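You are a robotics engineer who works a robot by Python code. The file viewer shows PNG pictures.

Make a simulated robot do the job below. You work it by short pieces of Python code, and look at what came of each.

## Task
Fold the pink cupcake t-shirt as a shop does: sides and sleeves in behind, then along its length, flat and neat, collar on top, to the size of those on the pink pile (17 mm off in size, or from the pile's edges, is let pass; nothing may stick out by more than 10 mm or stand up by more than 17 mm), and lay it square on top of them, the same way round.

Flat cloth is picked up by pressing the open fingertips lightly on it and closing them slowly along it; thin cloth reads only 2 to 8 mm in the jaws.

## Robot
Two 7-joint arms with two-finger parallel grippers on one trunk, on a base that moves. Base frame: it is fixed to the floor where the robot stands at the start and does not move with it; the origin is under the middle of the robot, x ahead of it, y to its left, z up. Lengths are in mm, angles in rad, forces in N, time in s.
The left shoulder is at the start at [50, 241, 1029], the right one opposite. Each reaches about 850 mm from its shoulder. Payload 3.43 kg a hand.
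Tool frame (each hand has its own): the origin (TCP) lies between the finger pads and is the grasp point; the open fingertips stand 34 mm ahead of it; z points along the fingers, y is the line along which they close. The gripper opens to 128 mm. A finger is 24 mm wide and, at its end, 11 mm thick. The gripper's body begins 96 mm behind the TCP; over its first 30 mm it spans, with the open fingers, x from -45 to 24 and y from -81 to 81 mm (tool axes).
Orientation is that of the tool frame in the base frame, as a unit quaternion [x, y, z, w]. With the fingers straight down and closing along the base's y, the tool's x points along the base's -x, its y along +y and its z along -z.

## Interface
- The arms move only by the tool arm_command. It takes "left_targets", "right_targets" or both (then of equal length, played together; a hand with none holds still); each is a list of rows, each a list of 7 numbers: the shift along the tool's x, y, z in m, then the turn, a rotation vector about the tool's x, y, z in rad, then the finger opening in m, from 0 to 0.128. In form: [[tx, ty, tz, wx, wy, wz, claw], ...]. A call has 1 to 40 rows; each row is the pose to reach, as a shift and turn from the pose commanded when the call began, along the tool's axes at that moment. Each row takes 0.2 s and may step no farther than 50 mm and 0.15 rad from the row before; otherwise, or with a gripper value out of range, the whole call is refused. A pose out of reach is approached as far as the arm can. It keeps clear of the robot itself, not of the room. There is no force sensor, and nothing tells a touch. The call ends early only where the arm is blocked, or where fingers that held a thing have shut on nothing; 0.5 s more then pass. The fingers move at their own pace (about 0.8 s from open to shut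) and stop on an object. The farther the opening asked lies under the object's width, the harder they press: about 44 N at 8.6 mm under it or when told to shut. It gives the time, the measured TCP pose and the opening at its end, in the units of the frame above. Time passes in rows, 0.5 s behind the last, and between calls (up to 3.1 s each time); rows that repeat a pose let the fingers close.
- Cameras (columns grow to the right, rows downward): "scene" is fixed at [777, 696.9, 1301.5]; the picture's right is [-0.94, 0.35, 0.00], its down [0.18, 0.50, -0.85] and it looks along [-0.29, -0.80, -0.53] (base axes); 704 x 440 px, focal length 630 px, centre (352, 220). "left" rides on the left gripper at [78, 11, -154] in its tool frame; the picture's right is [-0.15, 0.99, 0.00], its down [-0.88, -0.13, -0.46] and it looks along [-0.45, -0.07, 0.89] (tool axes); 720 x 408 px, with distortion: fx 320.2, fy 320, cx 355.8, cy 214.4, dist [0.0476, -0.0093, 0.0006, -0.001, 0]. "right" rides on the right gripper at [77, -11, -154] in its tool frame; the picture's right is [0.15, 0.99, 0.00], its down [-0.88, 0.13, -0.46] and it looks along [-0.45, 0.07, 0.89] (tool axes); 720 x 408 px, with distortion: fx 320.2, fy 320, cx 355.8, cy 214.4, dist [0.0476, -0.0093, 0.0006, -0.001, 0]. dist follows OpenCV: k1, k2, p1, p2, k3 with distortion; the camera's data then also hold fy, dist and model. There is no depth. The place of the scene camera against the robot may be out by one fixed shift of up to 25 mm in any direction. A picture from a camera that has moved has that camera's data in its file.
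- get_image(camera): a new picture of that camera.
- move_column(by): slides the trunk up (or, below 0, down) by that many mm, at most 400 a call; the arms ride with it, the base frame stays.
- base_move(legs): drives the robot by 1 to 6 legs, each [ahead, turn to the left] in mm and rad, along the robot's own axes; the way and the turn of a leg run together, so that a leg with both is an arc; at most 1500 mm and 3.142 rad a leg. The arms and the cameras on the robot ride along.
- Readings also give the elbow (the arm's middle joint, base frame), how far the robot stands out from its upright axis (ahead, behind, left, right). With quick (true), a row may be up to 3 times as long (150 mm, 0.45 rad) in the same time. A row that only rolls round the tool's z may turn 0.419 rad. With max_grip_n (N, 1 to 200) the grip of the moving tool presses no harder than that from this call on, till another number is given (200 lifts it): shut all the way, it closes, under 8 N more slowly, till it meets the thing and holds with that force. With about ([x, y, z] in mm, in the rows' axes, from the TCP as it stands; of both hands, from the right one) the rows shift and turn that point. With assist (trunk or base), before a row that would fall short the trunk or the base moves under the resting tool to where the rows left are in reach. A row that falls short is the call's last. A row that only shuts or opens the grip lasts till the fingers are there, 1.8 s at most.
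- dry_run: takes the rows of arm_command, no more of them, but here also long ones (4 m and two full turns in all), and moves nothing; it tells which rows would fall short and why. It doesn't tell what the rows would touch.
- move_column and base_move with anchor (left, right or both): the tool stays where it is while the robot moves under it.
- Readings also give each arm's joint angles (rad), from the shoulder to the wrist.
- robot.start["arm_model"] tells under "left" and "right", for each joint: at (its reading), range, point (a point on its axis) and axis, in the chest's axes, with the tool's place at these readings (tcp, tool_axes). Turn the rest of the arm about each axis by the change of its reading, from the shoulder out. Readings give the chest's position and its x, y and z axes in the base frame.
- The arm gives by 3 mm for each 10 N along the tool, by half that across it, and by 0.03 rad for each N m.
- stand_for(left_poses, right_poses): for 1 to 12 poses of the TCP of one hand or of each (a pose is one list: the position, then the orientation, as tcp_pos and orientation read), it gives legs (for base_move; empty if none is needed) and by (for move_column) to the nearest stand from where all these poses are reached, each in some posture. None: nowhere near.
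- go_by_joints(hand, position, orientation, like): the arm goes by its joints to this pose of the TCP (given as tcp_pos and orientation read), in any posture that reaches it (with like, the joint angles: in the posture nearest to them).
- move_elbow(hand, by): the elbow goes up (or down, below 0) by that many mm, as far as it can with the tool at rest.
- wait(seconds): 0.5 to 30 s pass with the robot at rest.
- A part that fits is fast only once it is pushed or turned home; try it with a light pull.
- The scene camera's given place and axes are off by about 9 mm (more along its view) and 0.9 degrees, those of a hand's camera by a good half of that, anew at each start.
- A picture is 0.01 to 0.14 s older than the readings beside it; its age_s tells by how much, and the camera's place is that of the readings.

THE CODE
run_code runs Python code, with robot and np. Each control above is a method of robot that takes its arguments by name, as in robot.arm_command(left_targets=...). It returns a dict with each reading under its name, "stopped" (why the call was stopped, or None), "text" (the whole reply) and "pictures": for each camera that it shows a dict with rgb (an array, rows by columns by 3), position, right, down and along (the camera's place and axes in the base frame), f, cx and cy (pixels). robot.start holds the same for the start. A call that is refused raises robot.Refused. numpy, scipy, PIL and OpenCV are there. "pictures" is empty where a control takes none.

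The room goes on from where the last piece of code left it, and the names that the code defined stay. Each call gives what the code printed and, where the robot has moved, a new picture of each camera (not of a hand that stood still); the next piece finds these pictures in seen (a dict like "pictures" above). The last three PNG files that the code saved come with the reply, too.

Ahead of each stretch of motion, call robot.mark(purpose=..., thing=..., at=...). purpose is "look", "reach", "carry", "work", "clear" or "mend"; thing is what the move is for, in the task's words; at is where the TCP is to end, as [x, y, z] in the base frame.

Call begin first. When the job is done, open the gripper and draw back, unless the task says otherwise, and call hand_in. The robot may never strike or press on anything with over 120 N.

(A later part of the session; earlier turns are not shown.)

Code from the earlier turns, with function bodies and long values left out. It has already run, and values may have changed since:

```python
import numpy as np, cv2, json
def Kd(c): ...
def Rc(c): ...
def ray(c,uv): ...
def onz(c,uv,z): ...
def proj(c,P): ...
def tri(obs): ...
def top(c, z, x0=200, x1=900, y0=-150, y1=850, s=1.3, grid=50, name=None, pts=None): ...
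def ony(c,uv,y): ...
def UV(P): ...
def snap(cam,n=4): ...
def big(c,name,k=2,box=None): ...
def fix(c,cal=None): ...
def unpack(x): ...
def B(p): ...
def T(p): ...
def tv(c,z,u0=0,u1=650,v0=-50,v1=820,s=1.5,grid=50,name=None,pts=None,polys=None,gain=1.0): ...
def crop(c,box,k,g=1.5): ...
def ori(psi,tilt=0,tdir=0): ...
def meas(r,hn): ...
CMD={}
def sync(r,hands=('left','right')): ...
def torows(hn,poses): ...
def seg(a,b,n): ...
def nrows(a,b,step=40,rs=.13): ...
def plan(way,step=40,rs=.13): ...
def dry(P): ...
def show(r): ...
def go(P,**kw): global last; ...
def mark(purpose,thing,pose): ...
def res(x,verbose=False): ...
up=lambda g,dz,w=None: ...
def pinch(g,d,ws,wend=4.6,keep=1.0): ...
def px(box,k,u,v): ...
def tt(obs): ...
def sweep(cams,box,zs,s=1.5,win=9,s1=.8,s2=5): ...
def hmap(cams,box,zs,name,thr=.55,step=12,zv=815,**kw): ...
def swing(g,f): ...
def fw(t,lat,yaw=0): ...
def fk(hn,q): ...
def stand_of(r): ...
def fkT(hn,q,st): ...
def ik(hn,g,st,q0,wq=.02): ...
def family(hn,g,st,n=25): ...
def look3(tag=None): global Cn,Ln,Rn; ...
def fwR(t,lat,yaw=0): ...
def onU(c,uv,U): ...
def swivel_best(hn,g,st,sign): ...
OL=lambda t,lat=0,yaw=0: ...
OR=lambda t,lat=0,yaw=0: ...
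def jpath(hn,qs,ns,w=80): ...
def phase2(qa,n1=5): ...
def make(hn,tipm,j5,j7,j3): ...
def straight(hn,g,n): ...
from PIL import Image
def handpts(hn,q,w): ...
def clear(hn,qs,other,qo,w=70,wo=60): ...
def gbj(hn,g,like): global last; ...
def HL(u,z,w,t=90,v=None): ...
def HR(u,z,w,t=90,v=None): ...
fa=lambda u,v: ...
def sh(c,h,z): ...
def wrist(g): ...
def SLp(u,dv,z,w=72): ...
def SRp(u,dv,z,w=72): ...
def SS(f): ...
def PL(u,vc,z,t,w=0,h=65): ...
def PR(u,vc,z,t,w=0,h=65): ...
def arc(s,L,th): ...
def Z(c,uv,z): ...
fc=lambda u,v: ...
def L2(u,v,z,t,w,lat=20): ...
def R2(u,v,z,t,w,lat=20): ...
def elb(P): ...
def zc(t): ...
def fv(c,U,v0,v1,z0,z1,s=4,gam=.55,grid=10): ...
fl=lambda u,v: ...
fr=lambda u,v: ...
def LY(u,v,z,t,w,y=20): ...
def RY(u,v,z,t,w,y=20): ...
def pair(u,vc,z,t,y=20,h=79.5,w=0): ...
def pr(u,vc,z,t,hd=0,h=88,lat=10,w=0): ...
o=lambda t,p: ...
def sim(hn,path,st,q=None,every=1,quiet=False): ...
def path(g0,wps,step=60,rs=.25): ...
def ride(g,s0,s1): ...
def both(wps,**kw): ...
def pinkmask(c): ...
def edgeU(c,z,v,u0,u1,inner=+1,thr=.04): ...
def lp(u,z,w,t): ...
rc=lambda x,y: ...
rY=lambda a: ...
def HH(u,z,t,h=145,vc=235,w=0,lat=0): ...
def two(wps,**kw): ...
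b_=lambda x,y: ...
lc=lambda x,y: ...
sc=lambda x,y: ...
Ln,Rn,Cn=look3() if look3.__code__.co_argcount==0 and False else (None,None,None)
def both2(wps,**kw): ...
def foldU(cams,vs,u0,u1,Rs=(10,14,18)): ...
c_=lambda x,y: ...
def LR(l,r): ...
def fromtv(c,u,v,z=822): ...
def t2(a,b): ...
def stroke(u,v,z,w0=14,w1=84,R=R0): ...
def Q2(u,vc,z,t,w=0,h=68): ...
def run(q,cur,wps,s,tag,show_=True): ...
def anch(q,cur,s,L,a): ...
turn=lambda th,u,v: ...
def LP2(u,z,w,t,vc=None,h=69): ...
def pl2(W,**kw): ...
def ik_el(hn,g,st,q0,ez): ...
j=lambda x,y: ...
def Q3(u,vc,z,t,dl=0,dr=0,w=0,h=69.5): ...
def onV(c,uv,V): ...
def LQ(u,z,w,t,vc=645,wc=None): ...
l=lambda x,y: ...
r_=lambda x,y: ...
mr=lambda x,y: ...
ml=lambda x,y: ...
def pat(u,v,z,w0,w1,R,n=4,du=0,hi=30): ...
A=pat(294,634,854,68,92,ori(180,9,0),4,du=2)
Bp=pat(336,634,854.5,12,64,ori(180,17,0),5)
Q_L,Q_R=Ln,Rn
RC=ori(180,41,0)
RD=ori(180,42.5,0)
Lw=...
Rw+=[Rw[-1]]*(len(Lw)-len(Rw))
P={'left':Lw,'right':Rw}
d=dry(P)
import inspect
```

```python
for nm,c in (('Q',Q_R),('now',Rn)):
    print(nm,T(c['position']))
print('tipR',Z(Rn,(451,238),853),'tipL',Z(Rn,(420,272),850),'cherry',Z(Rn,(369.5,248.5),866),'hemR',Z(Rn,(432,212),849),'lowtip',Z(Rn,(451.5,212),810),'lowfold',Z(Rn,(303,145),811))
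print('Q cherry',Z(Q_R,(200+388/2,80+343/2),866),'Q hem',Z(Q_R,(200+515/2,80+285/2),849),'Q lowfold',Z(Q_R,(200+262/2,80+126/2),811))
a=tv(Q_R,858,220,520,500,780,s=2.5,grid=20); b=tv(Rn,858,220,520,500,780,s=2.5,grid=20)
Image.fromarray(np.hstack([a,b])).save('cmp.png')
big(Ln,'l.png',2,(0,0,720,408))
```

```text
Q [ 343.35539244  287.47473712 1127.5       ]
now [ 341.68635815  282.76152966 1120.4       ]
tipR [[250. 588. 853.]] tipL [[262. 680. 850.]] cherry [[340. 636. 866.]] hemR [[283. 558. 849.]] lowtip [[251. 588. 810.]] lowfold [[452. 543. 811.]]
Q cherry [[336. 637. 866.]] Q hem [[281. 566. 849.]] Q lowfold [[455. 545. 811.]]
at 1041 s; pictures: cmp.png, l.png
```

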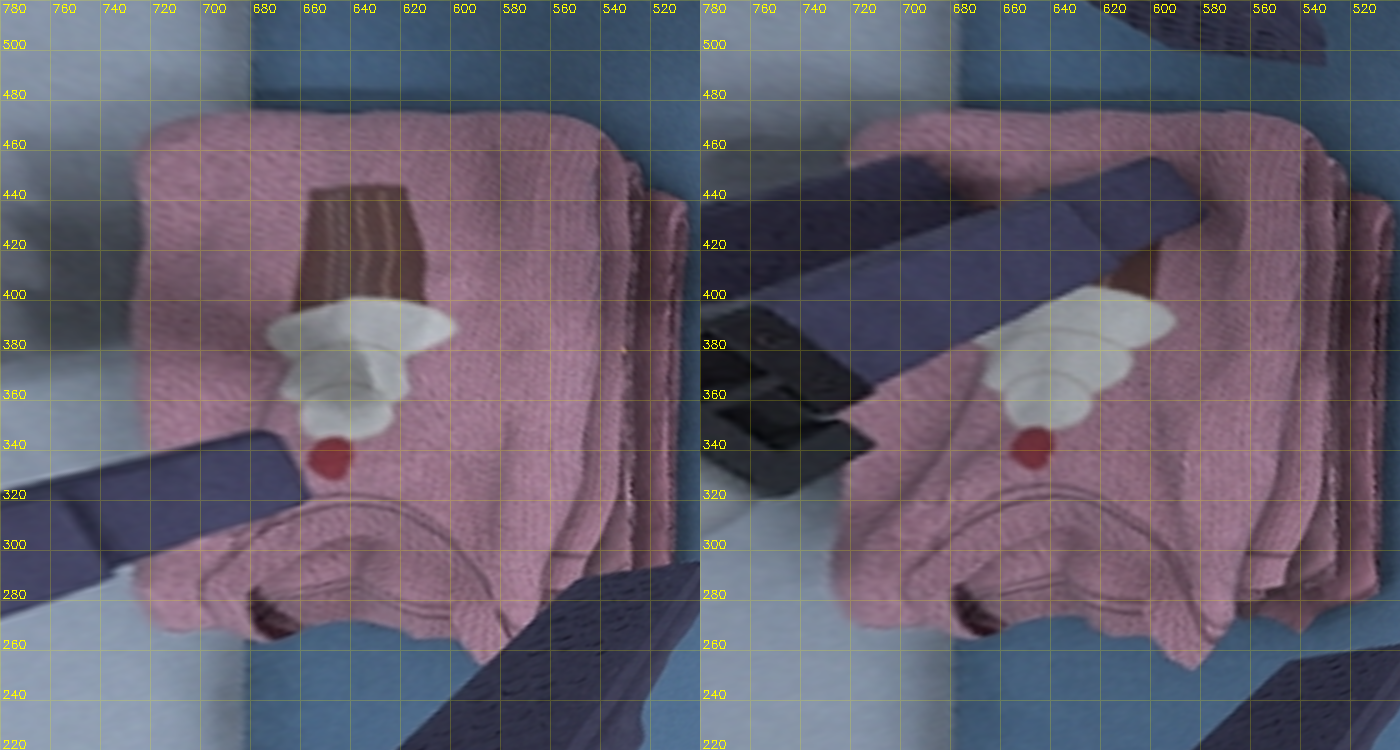

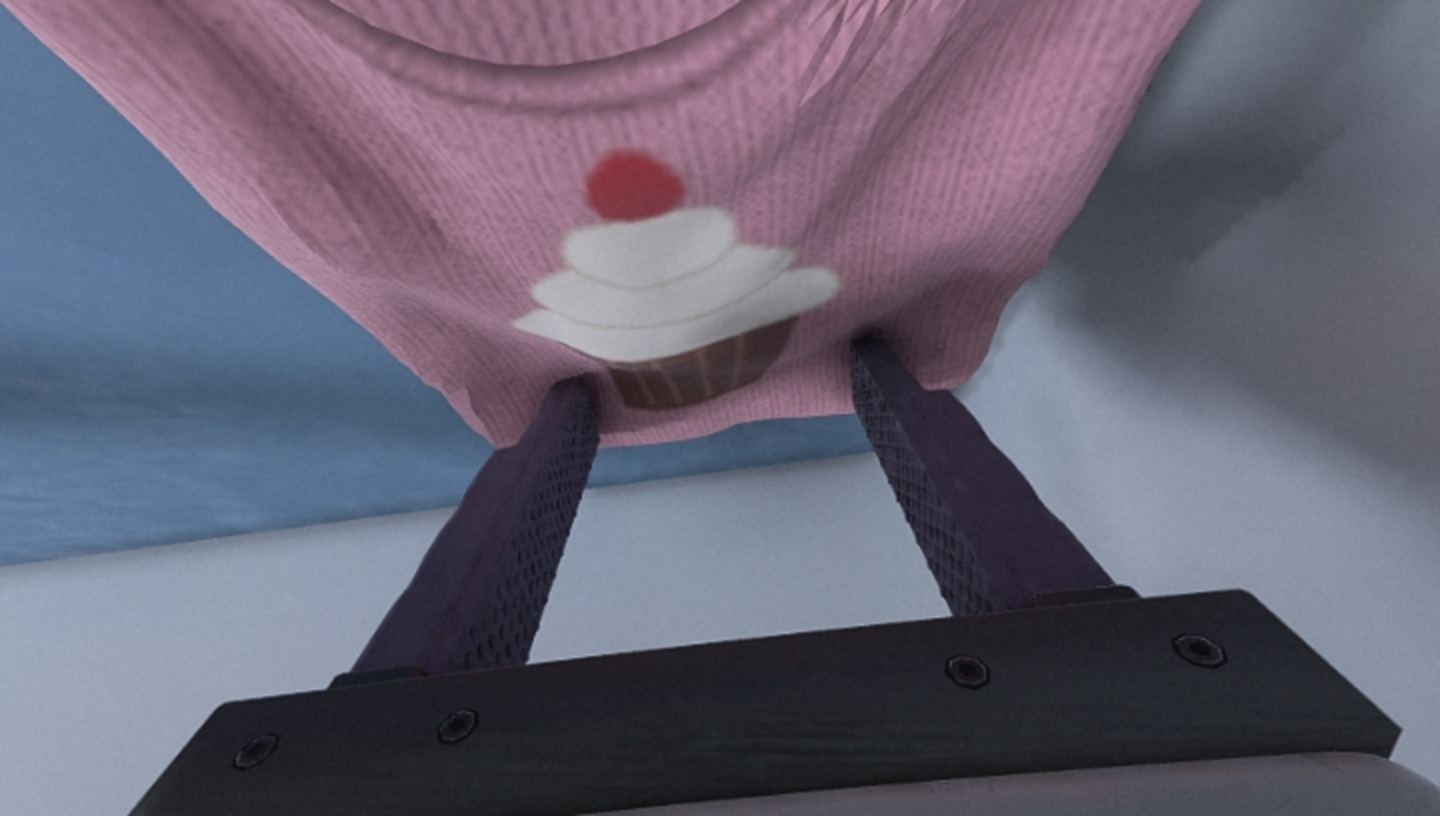

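```python
Q2=Rn
RD=ori(180,42.5,0)
g=(np.array([450.,637,856.5]),RD,84)
P={'left':seg(CMD['left'],g,4)}
d=dry(P);print(d['text'][:300]);print(elb(P))
if 'every row' in d['text']:
    mark('work','pink cupcake t-shirt',g);go(P)
look3()
a=tv(Q2,858,220,520,500,780,s=2.5,grid=20); b=tv(Rn,858,220,520,500,780,s=2.5,grid=20)
Image.fromarray(np.hstack([a,b])).save('cmp.png')
big(Rn,'r.png',4,(250,120,480,310))
```

```text
every row is in reach
every row is in reach
[(674, 586), (674, 586), (673, 586), (673, 587)]
None
left tip [450.6 636.7 856.9] err [ 0.6 -0.3  0.4] rot err [-0.001  0.003  0.002] w 83.6 elbow [ -30.  671. 1063.] q [1.679, 0.024, -1.765, 0.689, 1.618, -0.812, 0.251]
right tip [356.8 425.1 975.2] err [0.8 0.1 0.2] rot err [-0.001 -0.007 -0.003] w 126.0 elbow [ 216.   90. 1060.] q [1.63, 0.595, -1.03, 1.393, 1.466, -1.724, -0.356]
stopped None t 1042.4 chest [-246.  304. 1033.] [800.0, 280.0, 300.0, 480.0]
at 1042 s; pictures: scene, left, cmp.png, r.png
```

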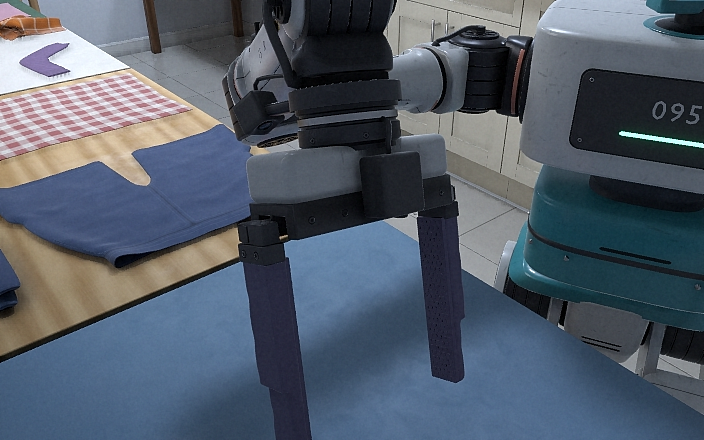

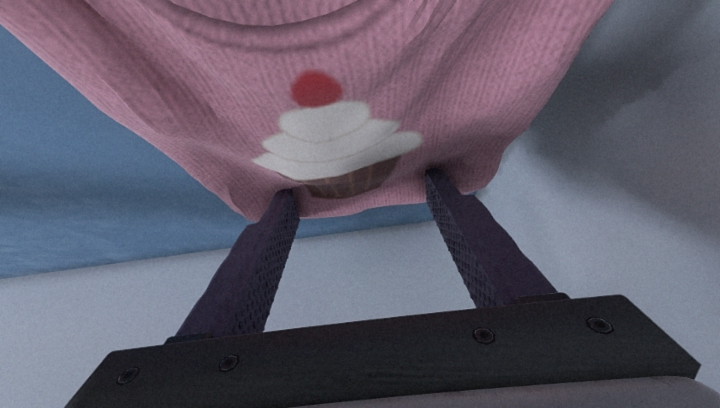

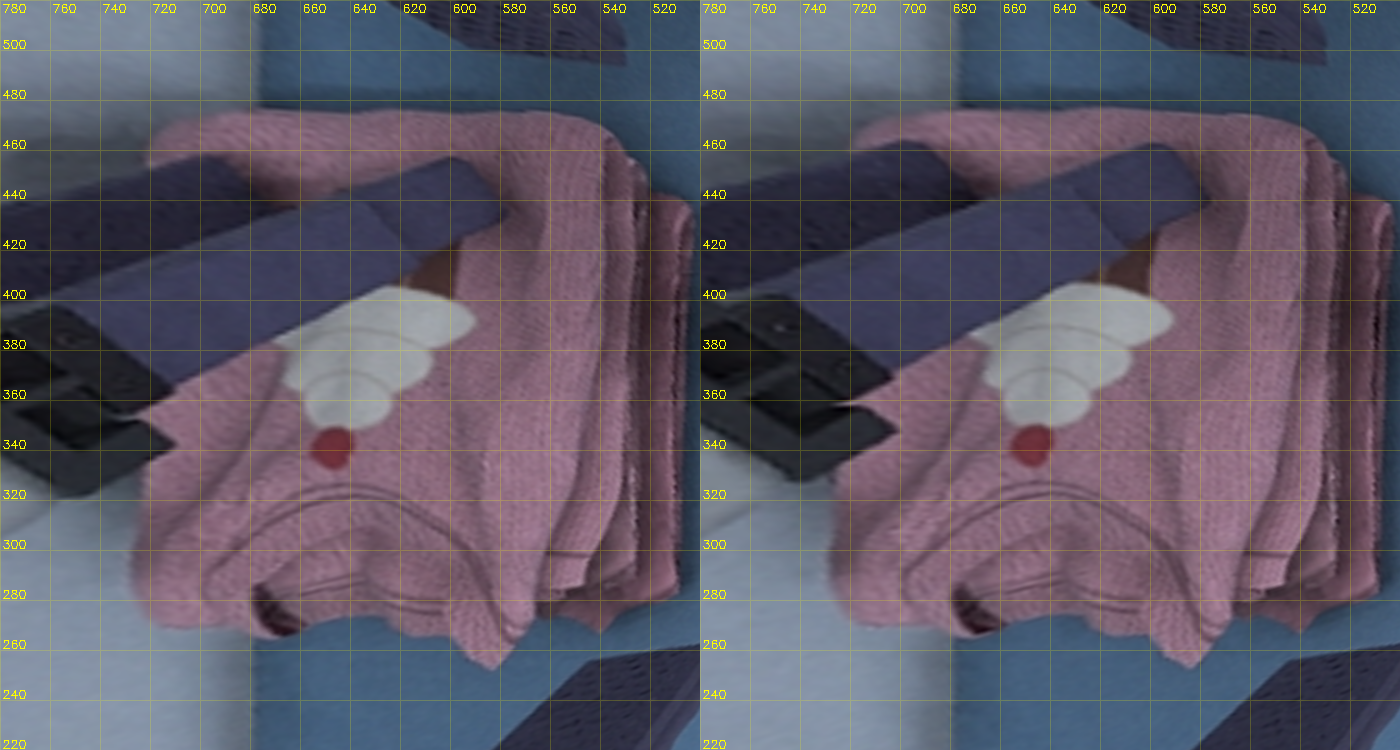

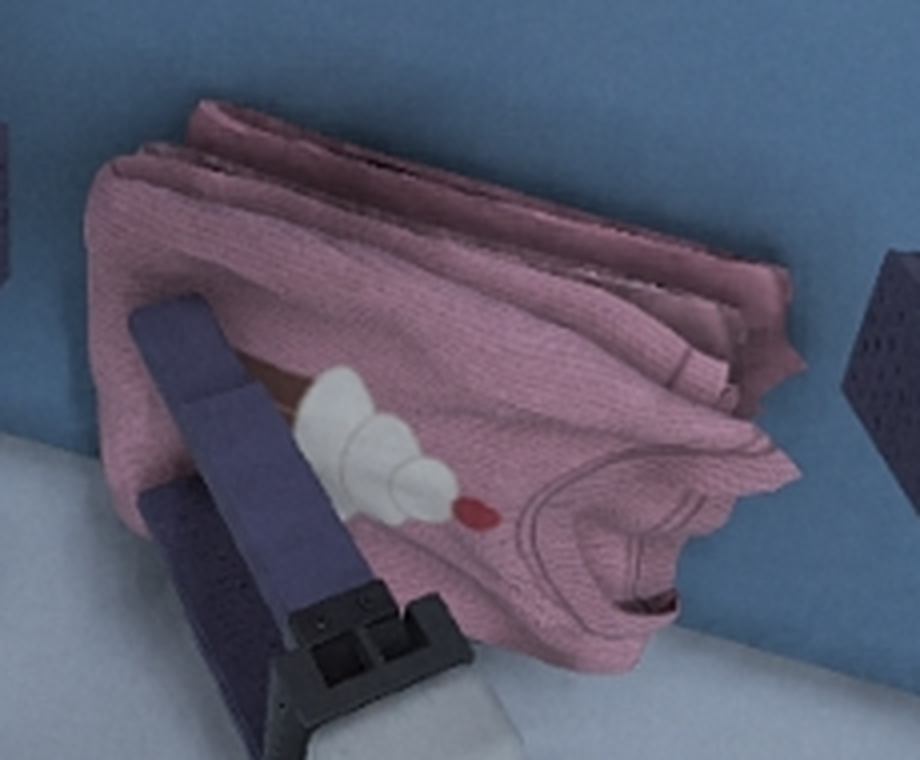

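```python
RH=ori(180,12,0)
w1=(np.array([447.,637,885]),RD,84)
w2=(np.array([285.,637,925]),RH,90)
P={'left':seg(CMD['left'],w1,2)+seg(w1,w2,6)}
d=dry(P);print(d['text'][:300]);print(elb(P))
```

```text
every row is in reach
every row is in reach
[(674, 586), (675, 585), (684, 579), (689, 575), (693, 572), (694, 571), (695, 570), (695, 570)]
None
at 1042 s; pictures: scene
```

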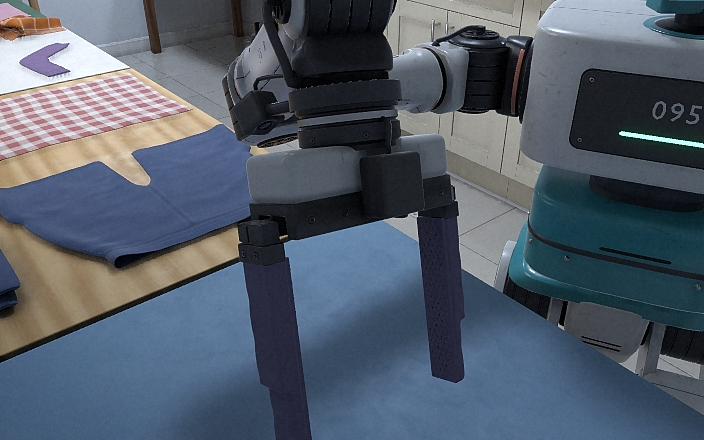

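```python
mark('reach','pink cupcake t-shirt',w2);go(P)
look3()
hmap([Ln,Rn],(240,500,520,760),np.arange(825,890,.5),'h.png',zv=860,step=12,thr=.5)
big(Ln,'l.png',2,(0,0,720,408))
big(Rn,'r.png',4,(250,120,480,310))
```

```text
left tip [284.8 637.2 925.3] err [-0.2  0.2  0.3] rot err [-0.002 -0.004  0.003] w 89.8 elbow [ -64.  695. 1141.] q [1.941, 0.143, -1.754, 0.878, 1.881, -1.503, 0.258]
right tip [356.8 425.3 975.4] err [0.8 0.3 0.4] rot err [-0.001 -0.007 -0.003] w 126.0 elbow [ 216.   90. 1059.] q [1.634, 0.593, -1.03, 1.391, 1.466, -1.726, -0.356]
stopped None t 1044.6 chest [-246.  304. 1032.] [660.0, 280.0, 340.0, 470.0]
at 1045 s; pictures: scene, left, h.png, l.png, r.png
```

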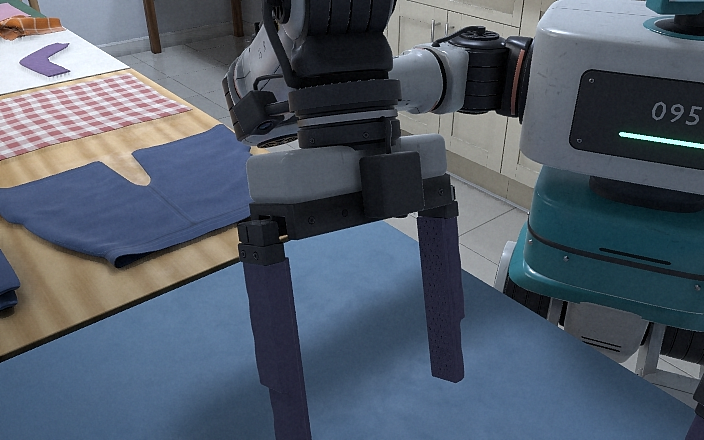

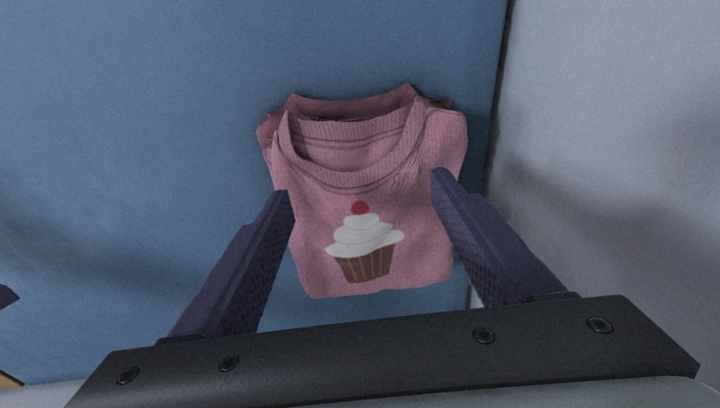

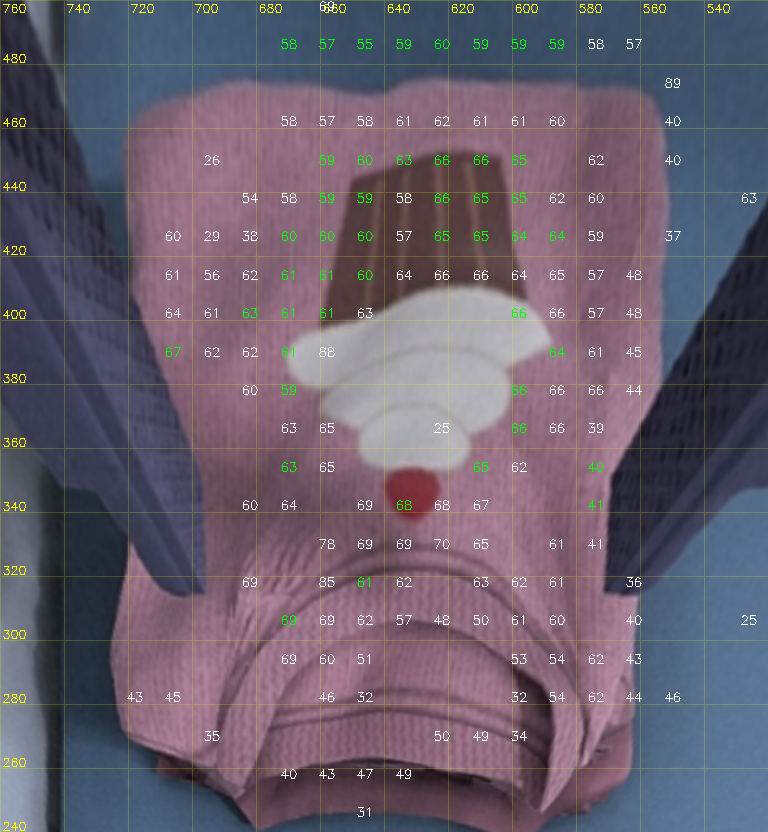

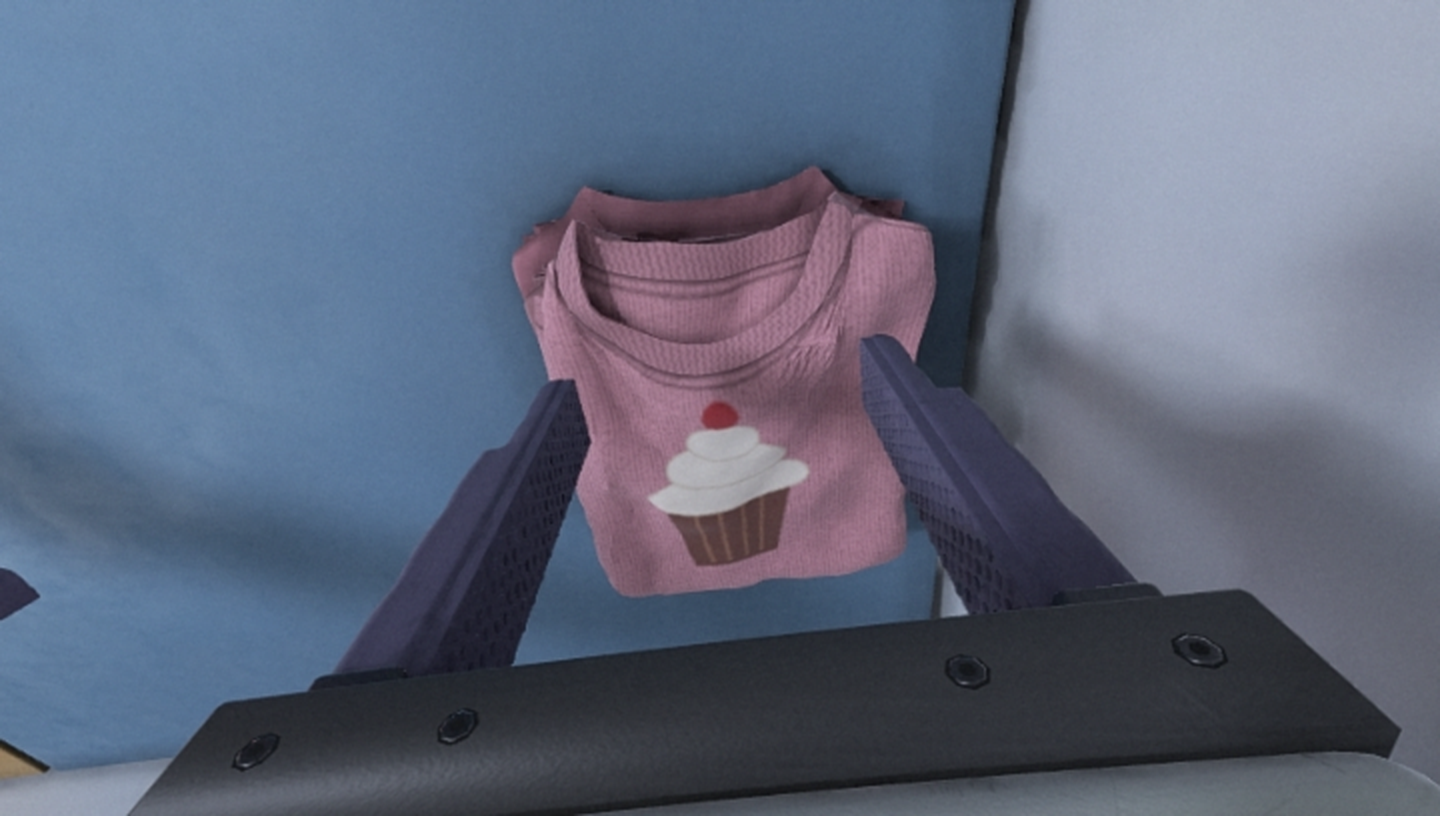

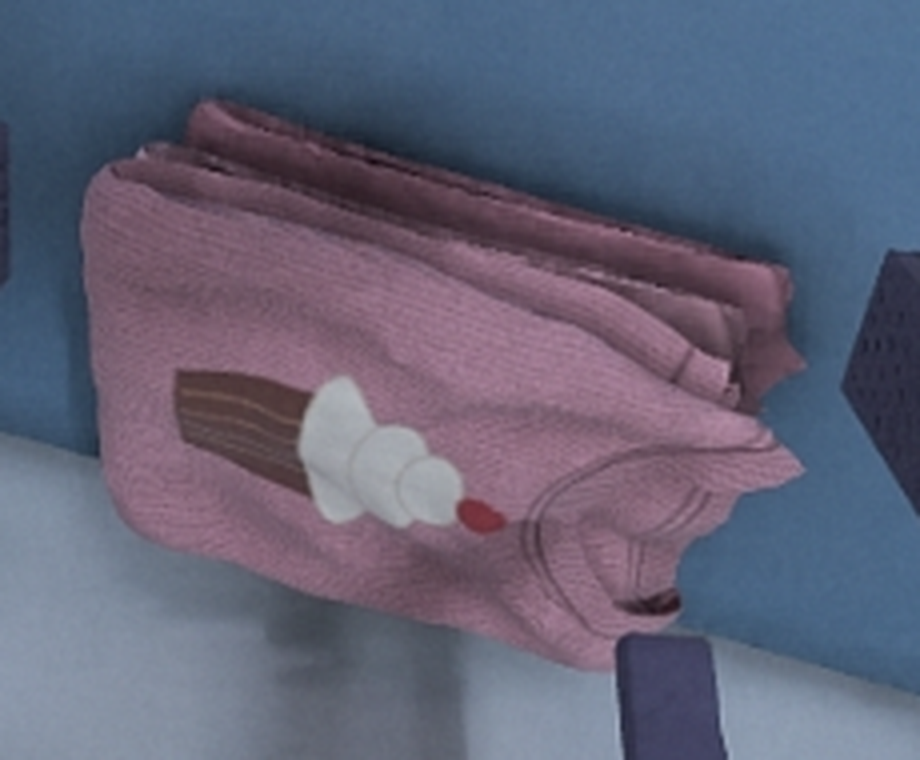

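```python
big(Ln,'l.png',6,(245,70,480,200))
big(Rn,'r.png',8,(380,170,470,300))
print('R tip',tt([(Ln,(287.5,109.5)),(Rn,(451,237.5))]))
print('low R tip',tt([(Ln,(292.5,93)),(Rn,(451.5,211.5))]))
print('low L tip',Z(Ln,(407.5,83),810))
print('L tip',tt([(Ln,(417.5,96)),(Rn,(420,271))]))
print('cherry',tt([(Ln,(360,207.5)),(Rn,(370.3,249))]))
```

```text
R tip (array([249.6, 589.7, 851.2]), [[-0.1, -0.1], [-0.1, -0.0]])
low R tip (array([251.3, 588.2, 809.2]), [[-0.1, -0.1], [-0.1, -0.0]])
low L tip [[258. 687. 810.]]
L tip (array([259.2, 690.4, 841.2]), [[0.5, 0.8], [0.4, -0.2]])
cherry (array([339.1, 632.5, 869. ]), [[0.1, 0.2], [0.1, -0.1]])
at 1045 s; pictures: l.png, r.png
```

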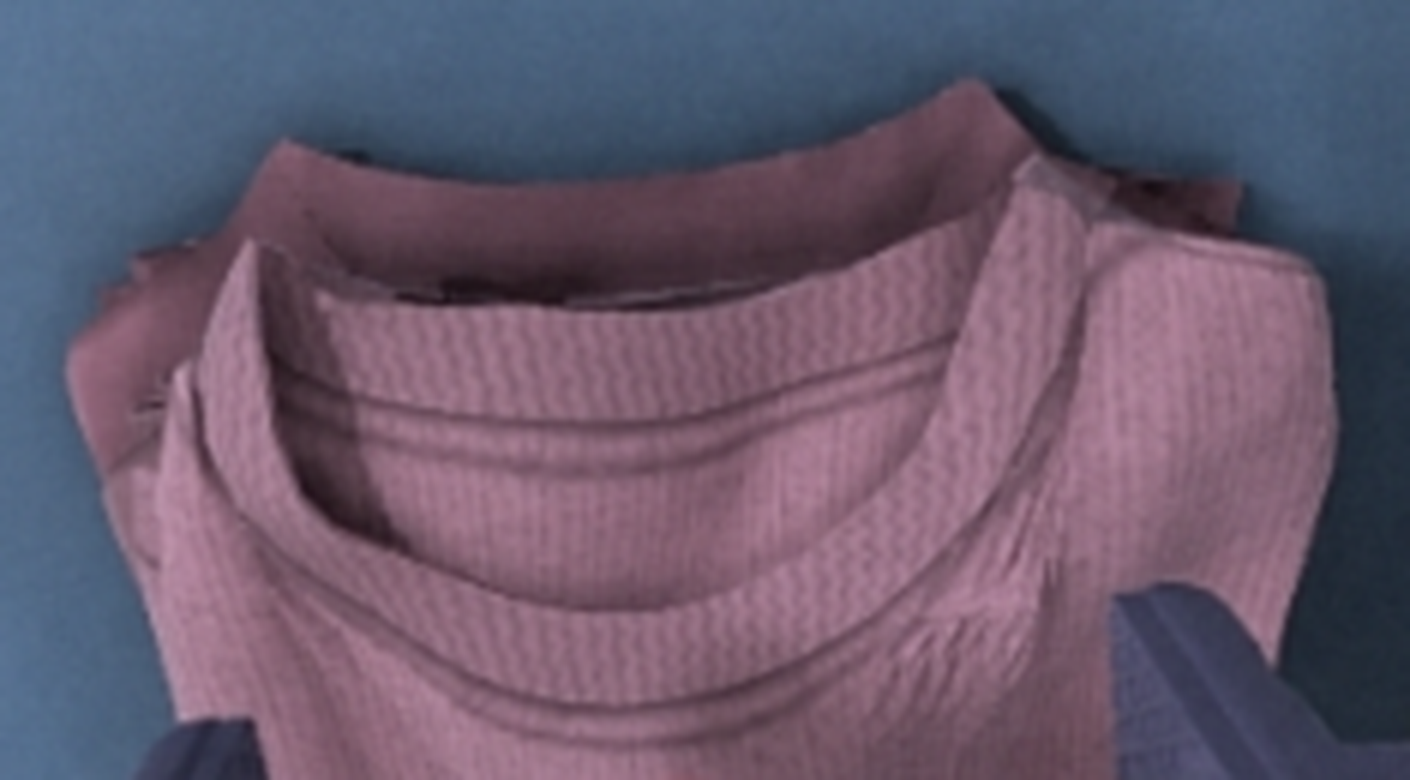

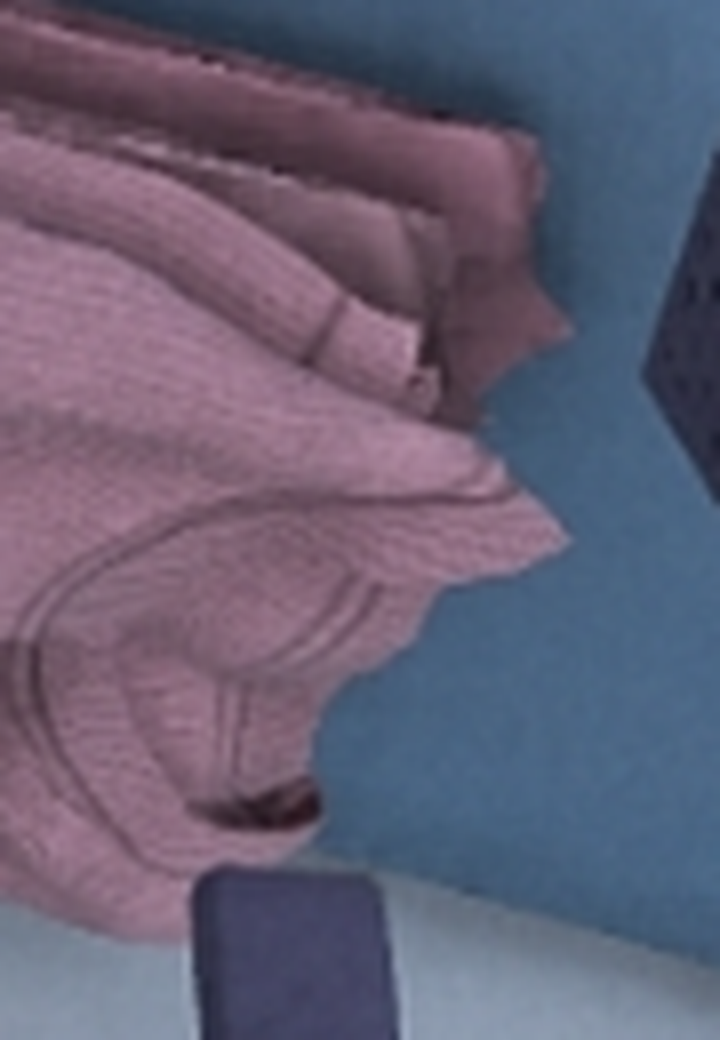

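```python
for p in [(275,690,830),(262,590,830),(270,690,828),(259,690,841),(256,688,850)]:
    print(p,np.round(proj(fix(Ln),B(np.array([p],float))),1),np.round(proj(fix(Rn),B(np.array([p],float))),1))
print(tt([(Ln,(415,101)),(Rn,(420,271))]))
print('R shoulder',tt([(Ln,(275.3,131)),(Rn,(442.5,228))]))
print('back neck R',tt([(Ln,(298.5,119)),(Rn,(432,249.5))]))
print([ (j['range']) for j in robot.start['arm_model']['left']['joints']] if 'joints' in robot.start['arm_model']['left'] else robot.start['arm_model']['left'])
for tl in (8,4,0,-4,-8):
    R_=ori(180,tl,0)
    a=(np.array([230.,640,880]),R_,89);b=(np.array([230.,640,840]),R_,89);c=(np.array([254.,640,840]),R_,89)
    P={'left':path(CMD['left'],[a,b,c],30,.1)}
    d=dry(P);print(tl,d['text'][:200]);print(elb(P))
```

```text
(275, 690, 830) [[415.4 110.9]] [[410.9 261.5]]
(262, 590, 830) [[295.2 114.1]] [[441.8 222. ]]
(270, 690, 828) [[414.8 104.2]] [[414.4 261.3]]
(259, 690, 841) [[417.4  96.5]] [[420.7 270.6]]
(256, 688, 850) [[416.8  97.2]] [[422.5 275.7]]
(array([260.8, 687.4, 844. ]), [[-0.2, -0.4], [-0.2, 0.0]])
R shoulder (array([264.5, 575.9, 852.5]), [[0.0, 0.1], [0.0, -0.0]])
back neck R (array([260.6, 601.3, 863.2]), [[6.0, 8.6], [6.1, -1.3]])
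{'at': [2.40733, 0.43651, -2.16892, 1.04441, -0.84648, 1.81095, -2.67384], 'range': [[-1.15192, 2.96706], [-0.40143, 2.56563], [-2.56563, 2.56563], [0.03491, 2.51327], [-2.86234, 2.86234], [-2.00713, 2.00713], [-3.00197, 3.00197]], 'point': [[50.0, 176.7, 0.0], [50.0, 241.1, 0.0], [106.5, 280.5, 62.6], [251.3, 357.3, 206.2], [338.6, 330.3, 241.6], [515.9, 241.5, 289.8], [515.7, 241.4, 234.8]], 'axis': [[0.0, -1.0, 0.0], [-0.7423, 0.0, 0.6701], [-0.6072, -0.4228, -0.6727], [0.4539, 0.5103, -0.7305], [-0.8689, 0.4351, -0.236], [0.4486, 0.8937, -0.004], [0.0035, 0.0028, 1.0]], 'slides': [False, False, False, False, False, False, False], 'tcp': [515.1, 240.9, 53.8], 'tool_axes': [[-1.0, -0.0024, 0.0035], [-0.0024, 1.0, -0.0027], [-0.0035, -0.0028, -1.0]]}
every row is in reach
8 every row is in reach
[(711, 555), (725, 540), (738, 525), (741, 521), (743, 518), (725, 541)]
None
every row is in reach
4 every row is in reach
[(704, 561), (714, 552), (722, 544), (726, 540), (729, 537), (707, 560)]
None
every row is in reach
0 every row is in reach
[(697, 567), (701, 564), (704, 562), (708, 558), (712, 555), (684, 578)]
None
every row is in reach
-4 every row is in reach
[(690, 573), (686, 577), (682, 580), (687, 576), (691, 573), (654, 597)]
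None
left hand would fall short: row 7 (row 7: the arm is stretched; short by 4.0 mm and 0.0 rad; the last pose is in reach with the trunk moved by 50.0 mm; with assist the robot looks for a place from which the rows are in reach)
-8 left hand would fall short: row 7 (row 7: the arm is stretched; short by 4.0 mm and 0.0 rad; the last pose is in reach with the trunk moved by 50.0 mm; with assist the robot looks for a place from whi
[(685, 577), (675, 584), (664, 591), (652, 598), (659, 594), (664, 591), (594, 611)]
None
at 1045 s; pictures: scene
```

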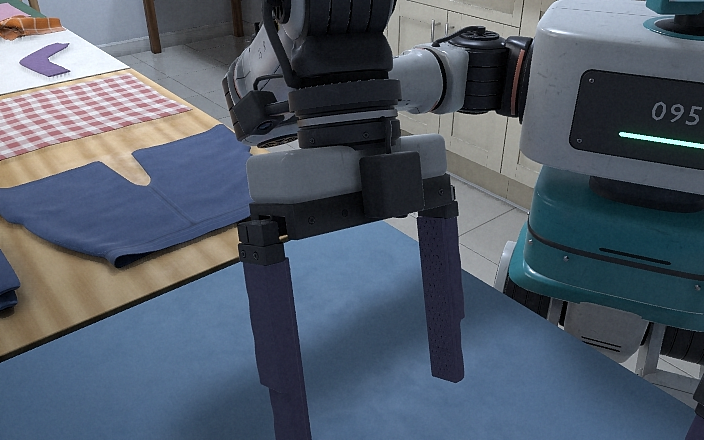

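```python
RP=ori(180,-3,0)
a=(np.array([233.,638.7,885]),RP,89.5);b=(np.array([232.,638.7,839.5]),RP,89.5)
P={'left':path(CMD['left'],[a,b],22,.1)}
d=dry(P);print(d['text'][:200]);print(elb(P))
if 'every row' in d['text']:
    mark('reach','pink cupcake t-shirt',b);go(P)
Q3L,Q3R=Ln,Rn
look3()
big(Ln,'l.png',3,(160,90,560,330))
big(Rn,'r.png',4,(270,120,520,310))
```

```text
every row is in reach
every row is in reach
[(690, 573), (686, 576), (682, 579), (687, 576), (691, 573), (694, 570)]
None
left tip [232.3 638.6 838.8] err [ 0.3 -0.1 -0.7] rot err [0.001 0.    0.001] w 89.8 elbow [ -49.  693. 1103.] q [1.815, 0.117, -1.817, 0.866, 1.908, -1.618, 0.25]
right tip [356.8 425.3 975.2] err [0.8 0.3 0.2] rot err [-0.001 -0.007 -0.003] w 126.0 elbow [ 216.   90. 1059.] q [1.632, 0.593, -1.03, 1.391, 1.466, -1.726, -0.356]
stopped None t 1046.3 chest [-246.  304. 1032.] [660.0, 280.0, 330.0, 480.0]
at 1046 s; pictures: scene, left, l.png, r.png
```

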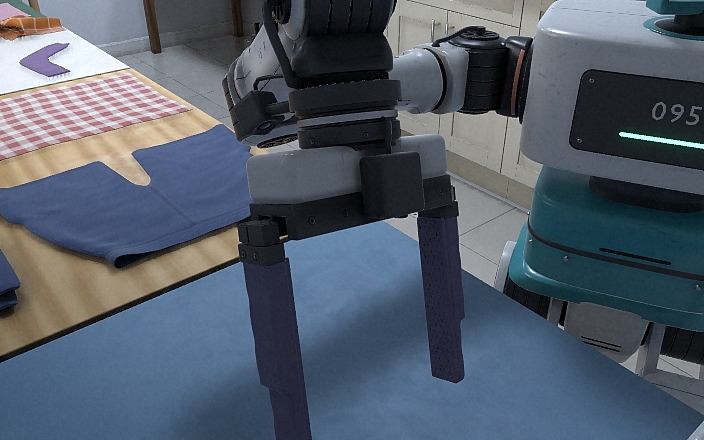

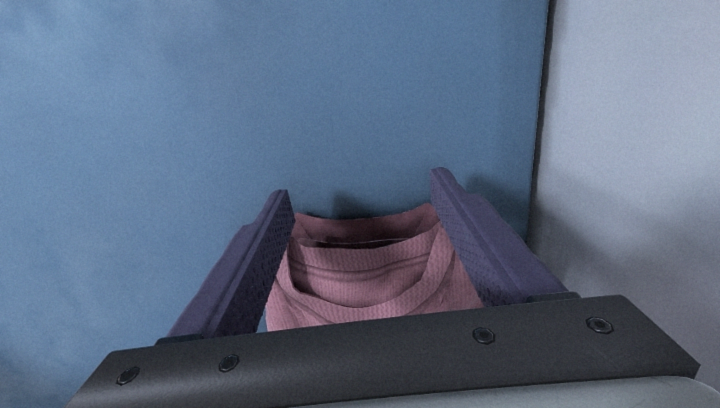

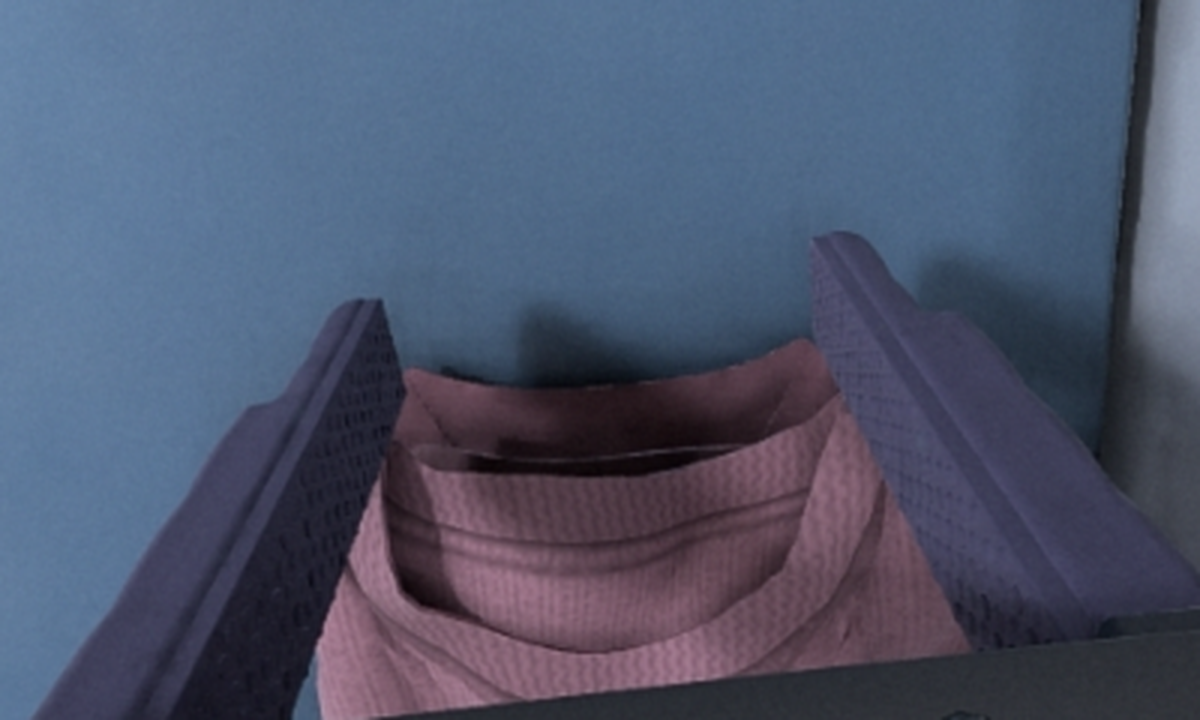

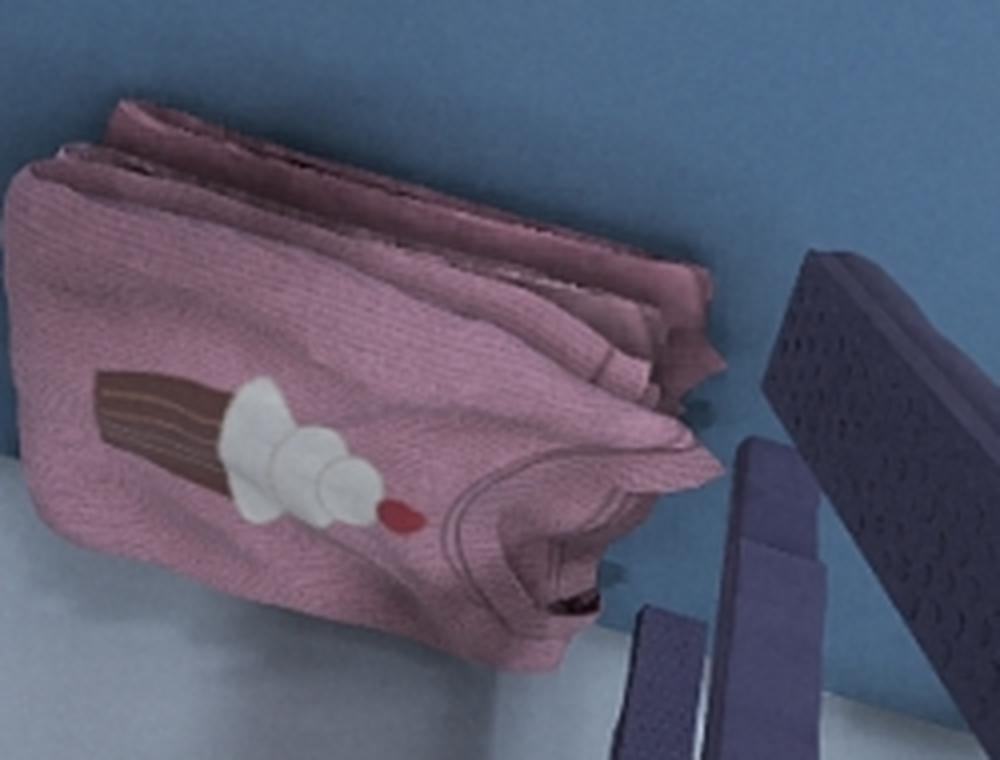

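```python
c=(np.array([250.,638.7,840]),RP,89.5)
P={'left':seg(CMD['left'],c,6)}
d=dry(P);print(d['text'][:200]);print(elb(P))
if 'every row' in d['text']:
    mark('work','pink cupcake t-shirt',c);go(P)
Q4=Rn
look3()
big(Ln,'l.png',3,(160,90,560,330))
big(Rn,'r.png',4,(260,120,510,310))
a=tv(Q4,858,220,520,500,780,s=2.5,grid=20); b=tv(Rn,858,220,520,500,780,s=2.5,grid=20)
Image.fromarray(np.hstack([a,b])).save('cmp.png')
```

```text
every row is in reach
every row is in reach
[(690, 573), (687, 576), (683, 579), (678, 582), (674, 585), (669, 588)]
None
left tip [250.6 638.6 839.9] err [ 0.6 -0.1 -0.1] rot err [0.001 0.    0.001] w 89.8 elbow [ -34.  669. 1095.] q [1.791, 0.023, -1.812, 0.679, 1.897, -1.649, 0.164]
right tip [356.7 425.3 975.3] err [0.7 0.3 0.3] rot err [-0.001 -0.007 -0.003] w 126.0 elbow [ 216.   90. 1059.] q [1.634, 0.593, -1.03, 1.391, 1.466, -1.726, -0.356]
stopped None t 1047.9 chest [-246.  304. 1032.] [660.0, 280.0, 300.0, 470.0]
at 1048 s; pictures: scene, left, l.png, r.png, cmp.png
```

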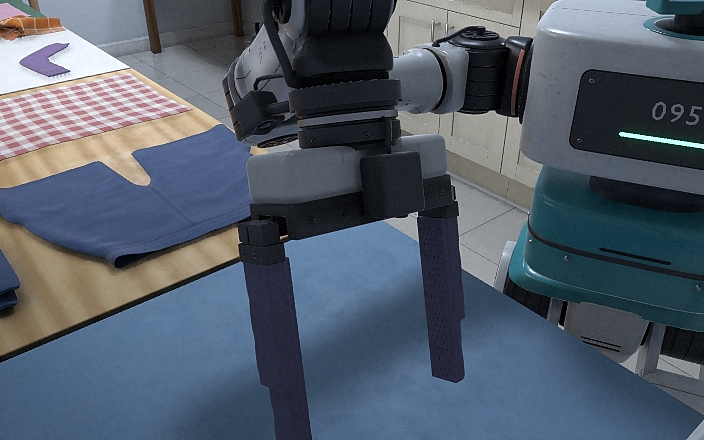

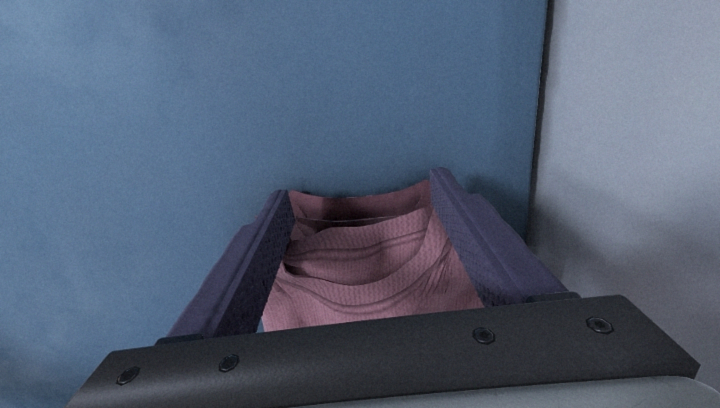

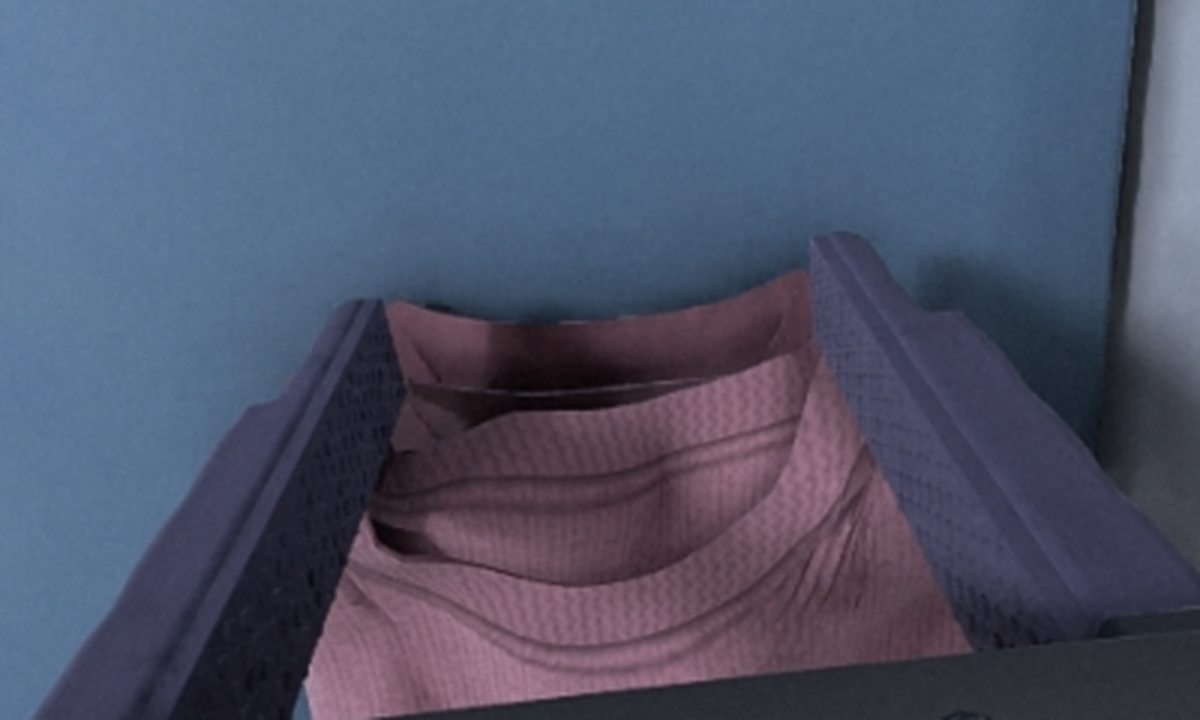

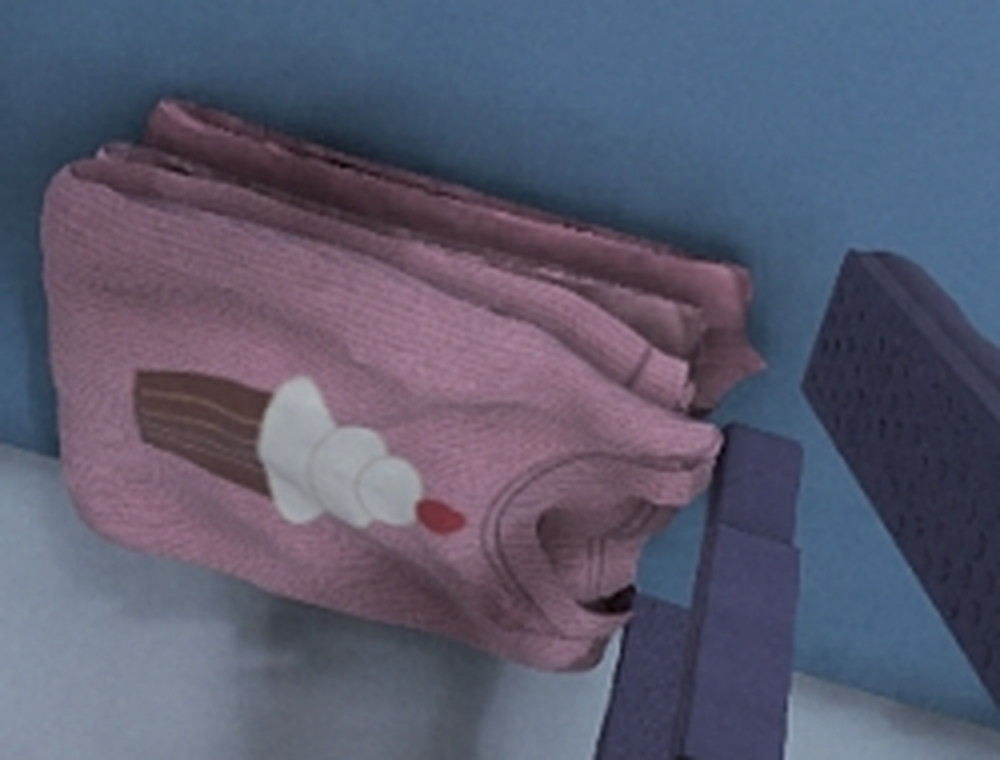

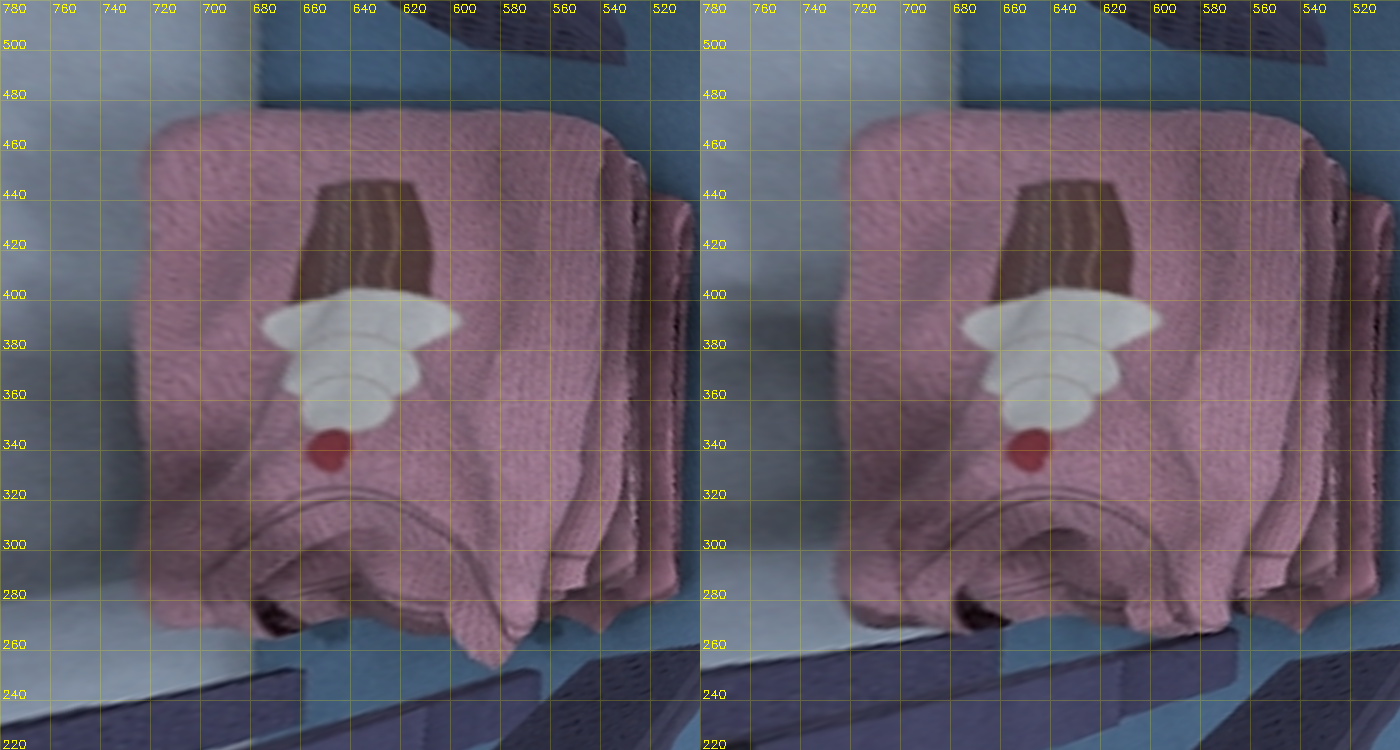

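```python
RP2=ori(180,-2,0)
c=(np.array([257.5,638.7,840]),RP2,89.5)
P={'left':seg(CMD['left'],c,4)}
d=dry(P);print(d['text'][:200]);print(elb(P))
if 'every row' in d['text']:
    mark('work','pink cupcake t-shirt',c);go(P)
look3()
big(Ln,'l.png',3,(160,90,560,330))
big(Rn,'r.png',4,(260,120,510,310))
a=tv(Q4,858,220,520,500,780,s=2.5,grid=20); b=tv(Rn,858,220,520,500,780,s=2.5,grid=20)
Image.fromarray(np.hstack([a,b])).save('cmp.png')
```

```text
every row is in reach
every row is in reach
[(668, 589), (667, 589), (666, 590), (665, 591)]
None
left tip [257.7 638.8 840. ] err [0.2 0.1 0. ] rot err [0.001 0.006 0.001] w 89.8 elbow [ -31.  662. 1093.] q [1.782, 0.0, -1.806, 0.632, 1.89, -1.646, 0.143]
right tip [356.8 425.3 975.2] err [0.8 0.3 0.2] rot err [-0.001 -0.007 -0.003] w 126.0 elbow [ 216.   90. 1059.] q [1.632, 0.593, -1.03, 1.391, 1.466, -1.726, -0.356]
stopped None t 1049.0 chest [-246.  304. 1032.] [660.0, 280.0, 300.0, 480.0]
at 1049 s; pictures: scene, left, l.png, r.png, cmp.png
```

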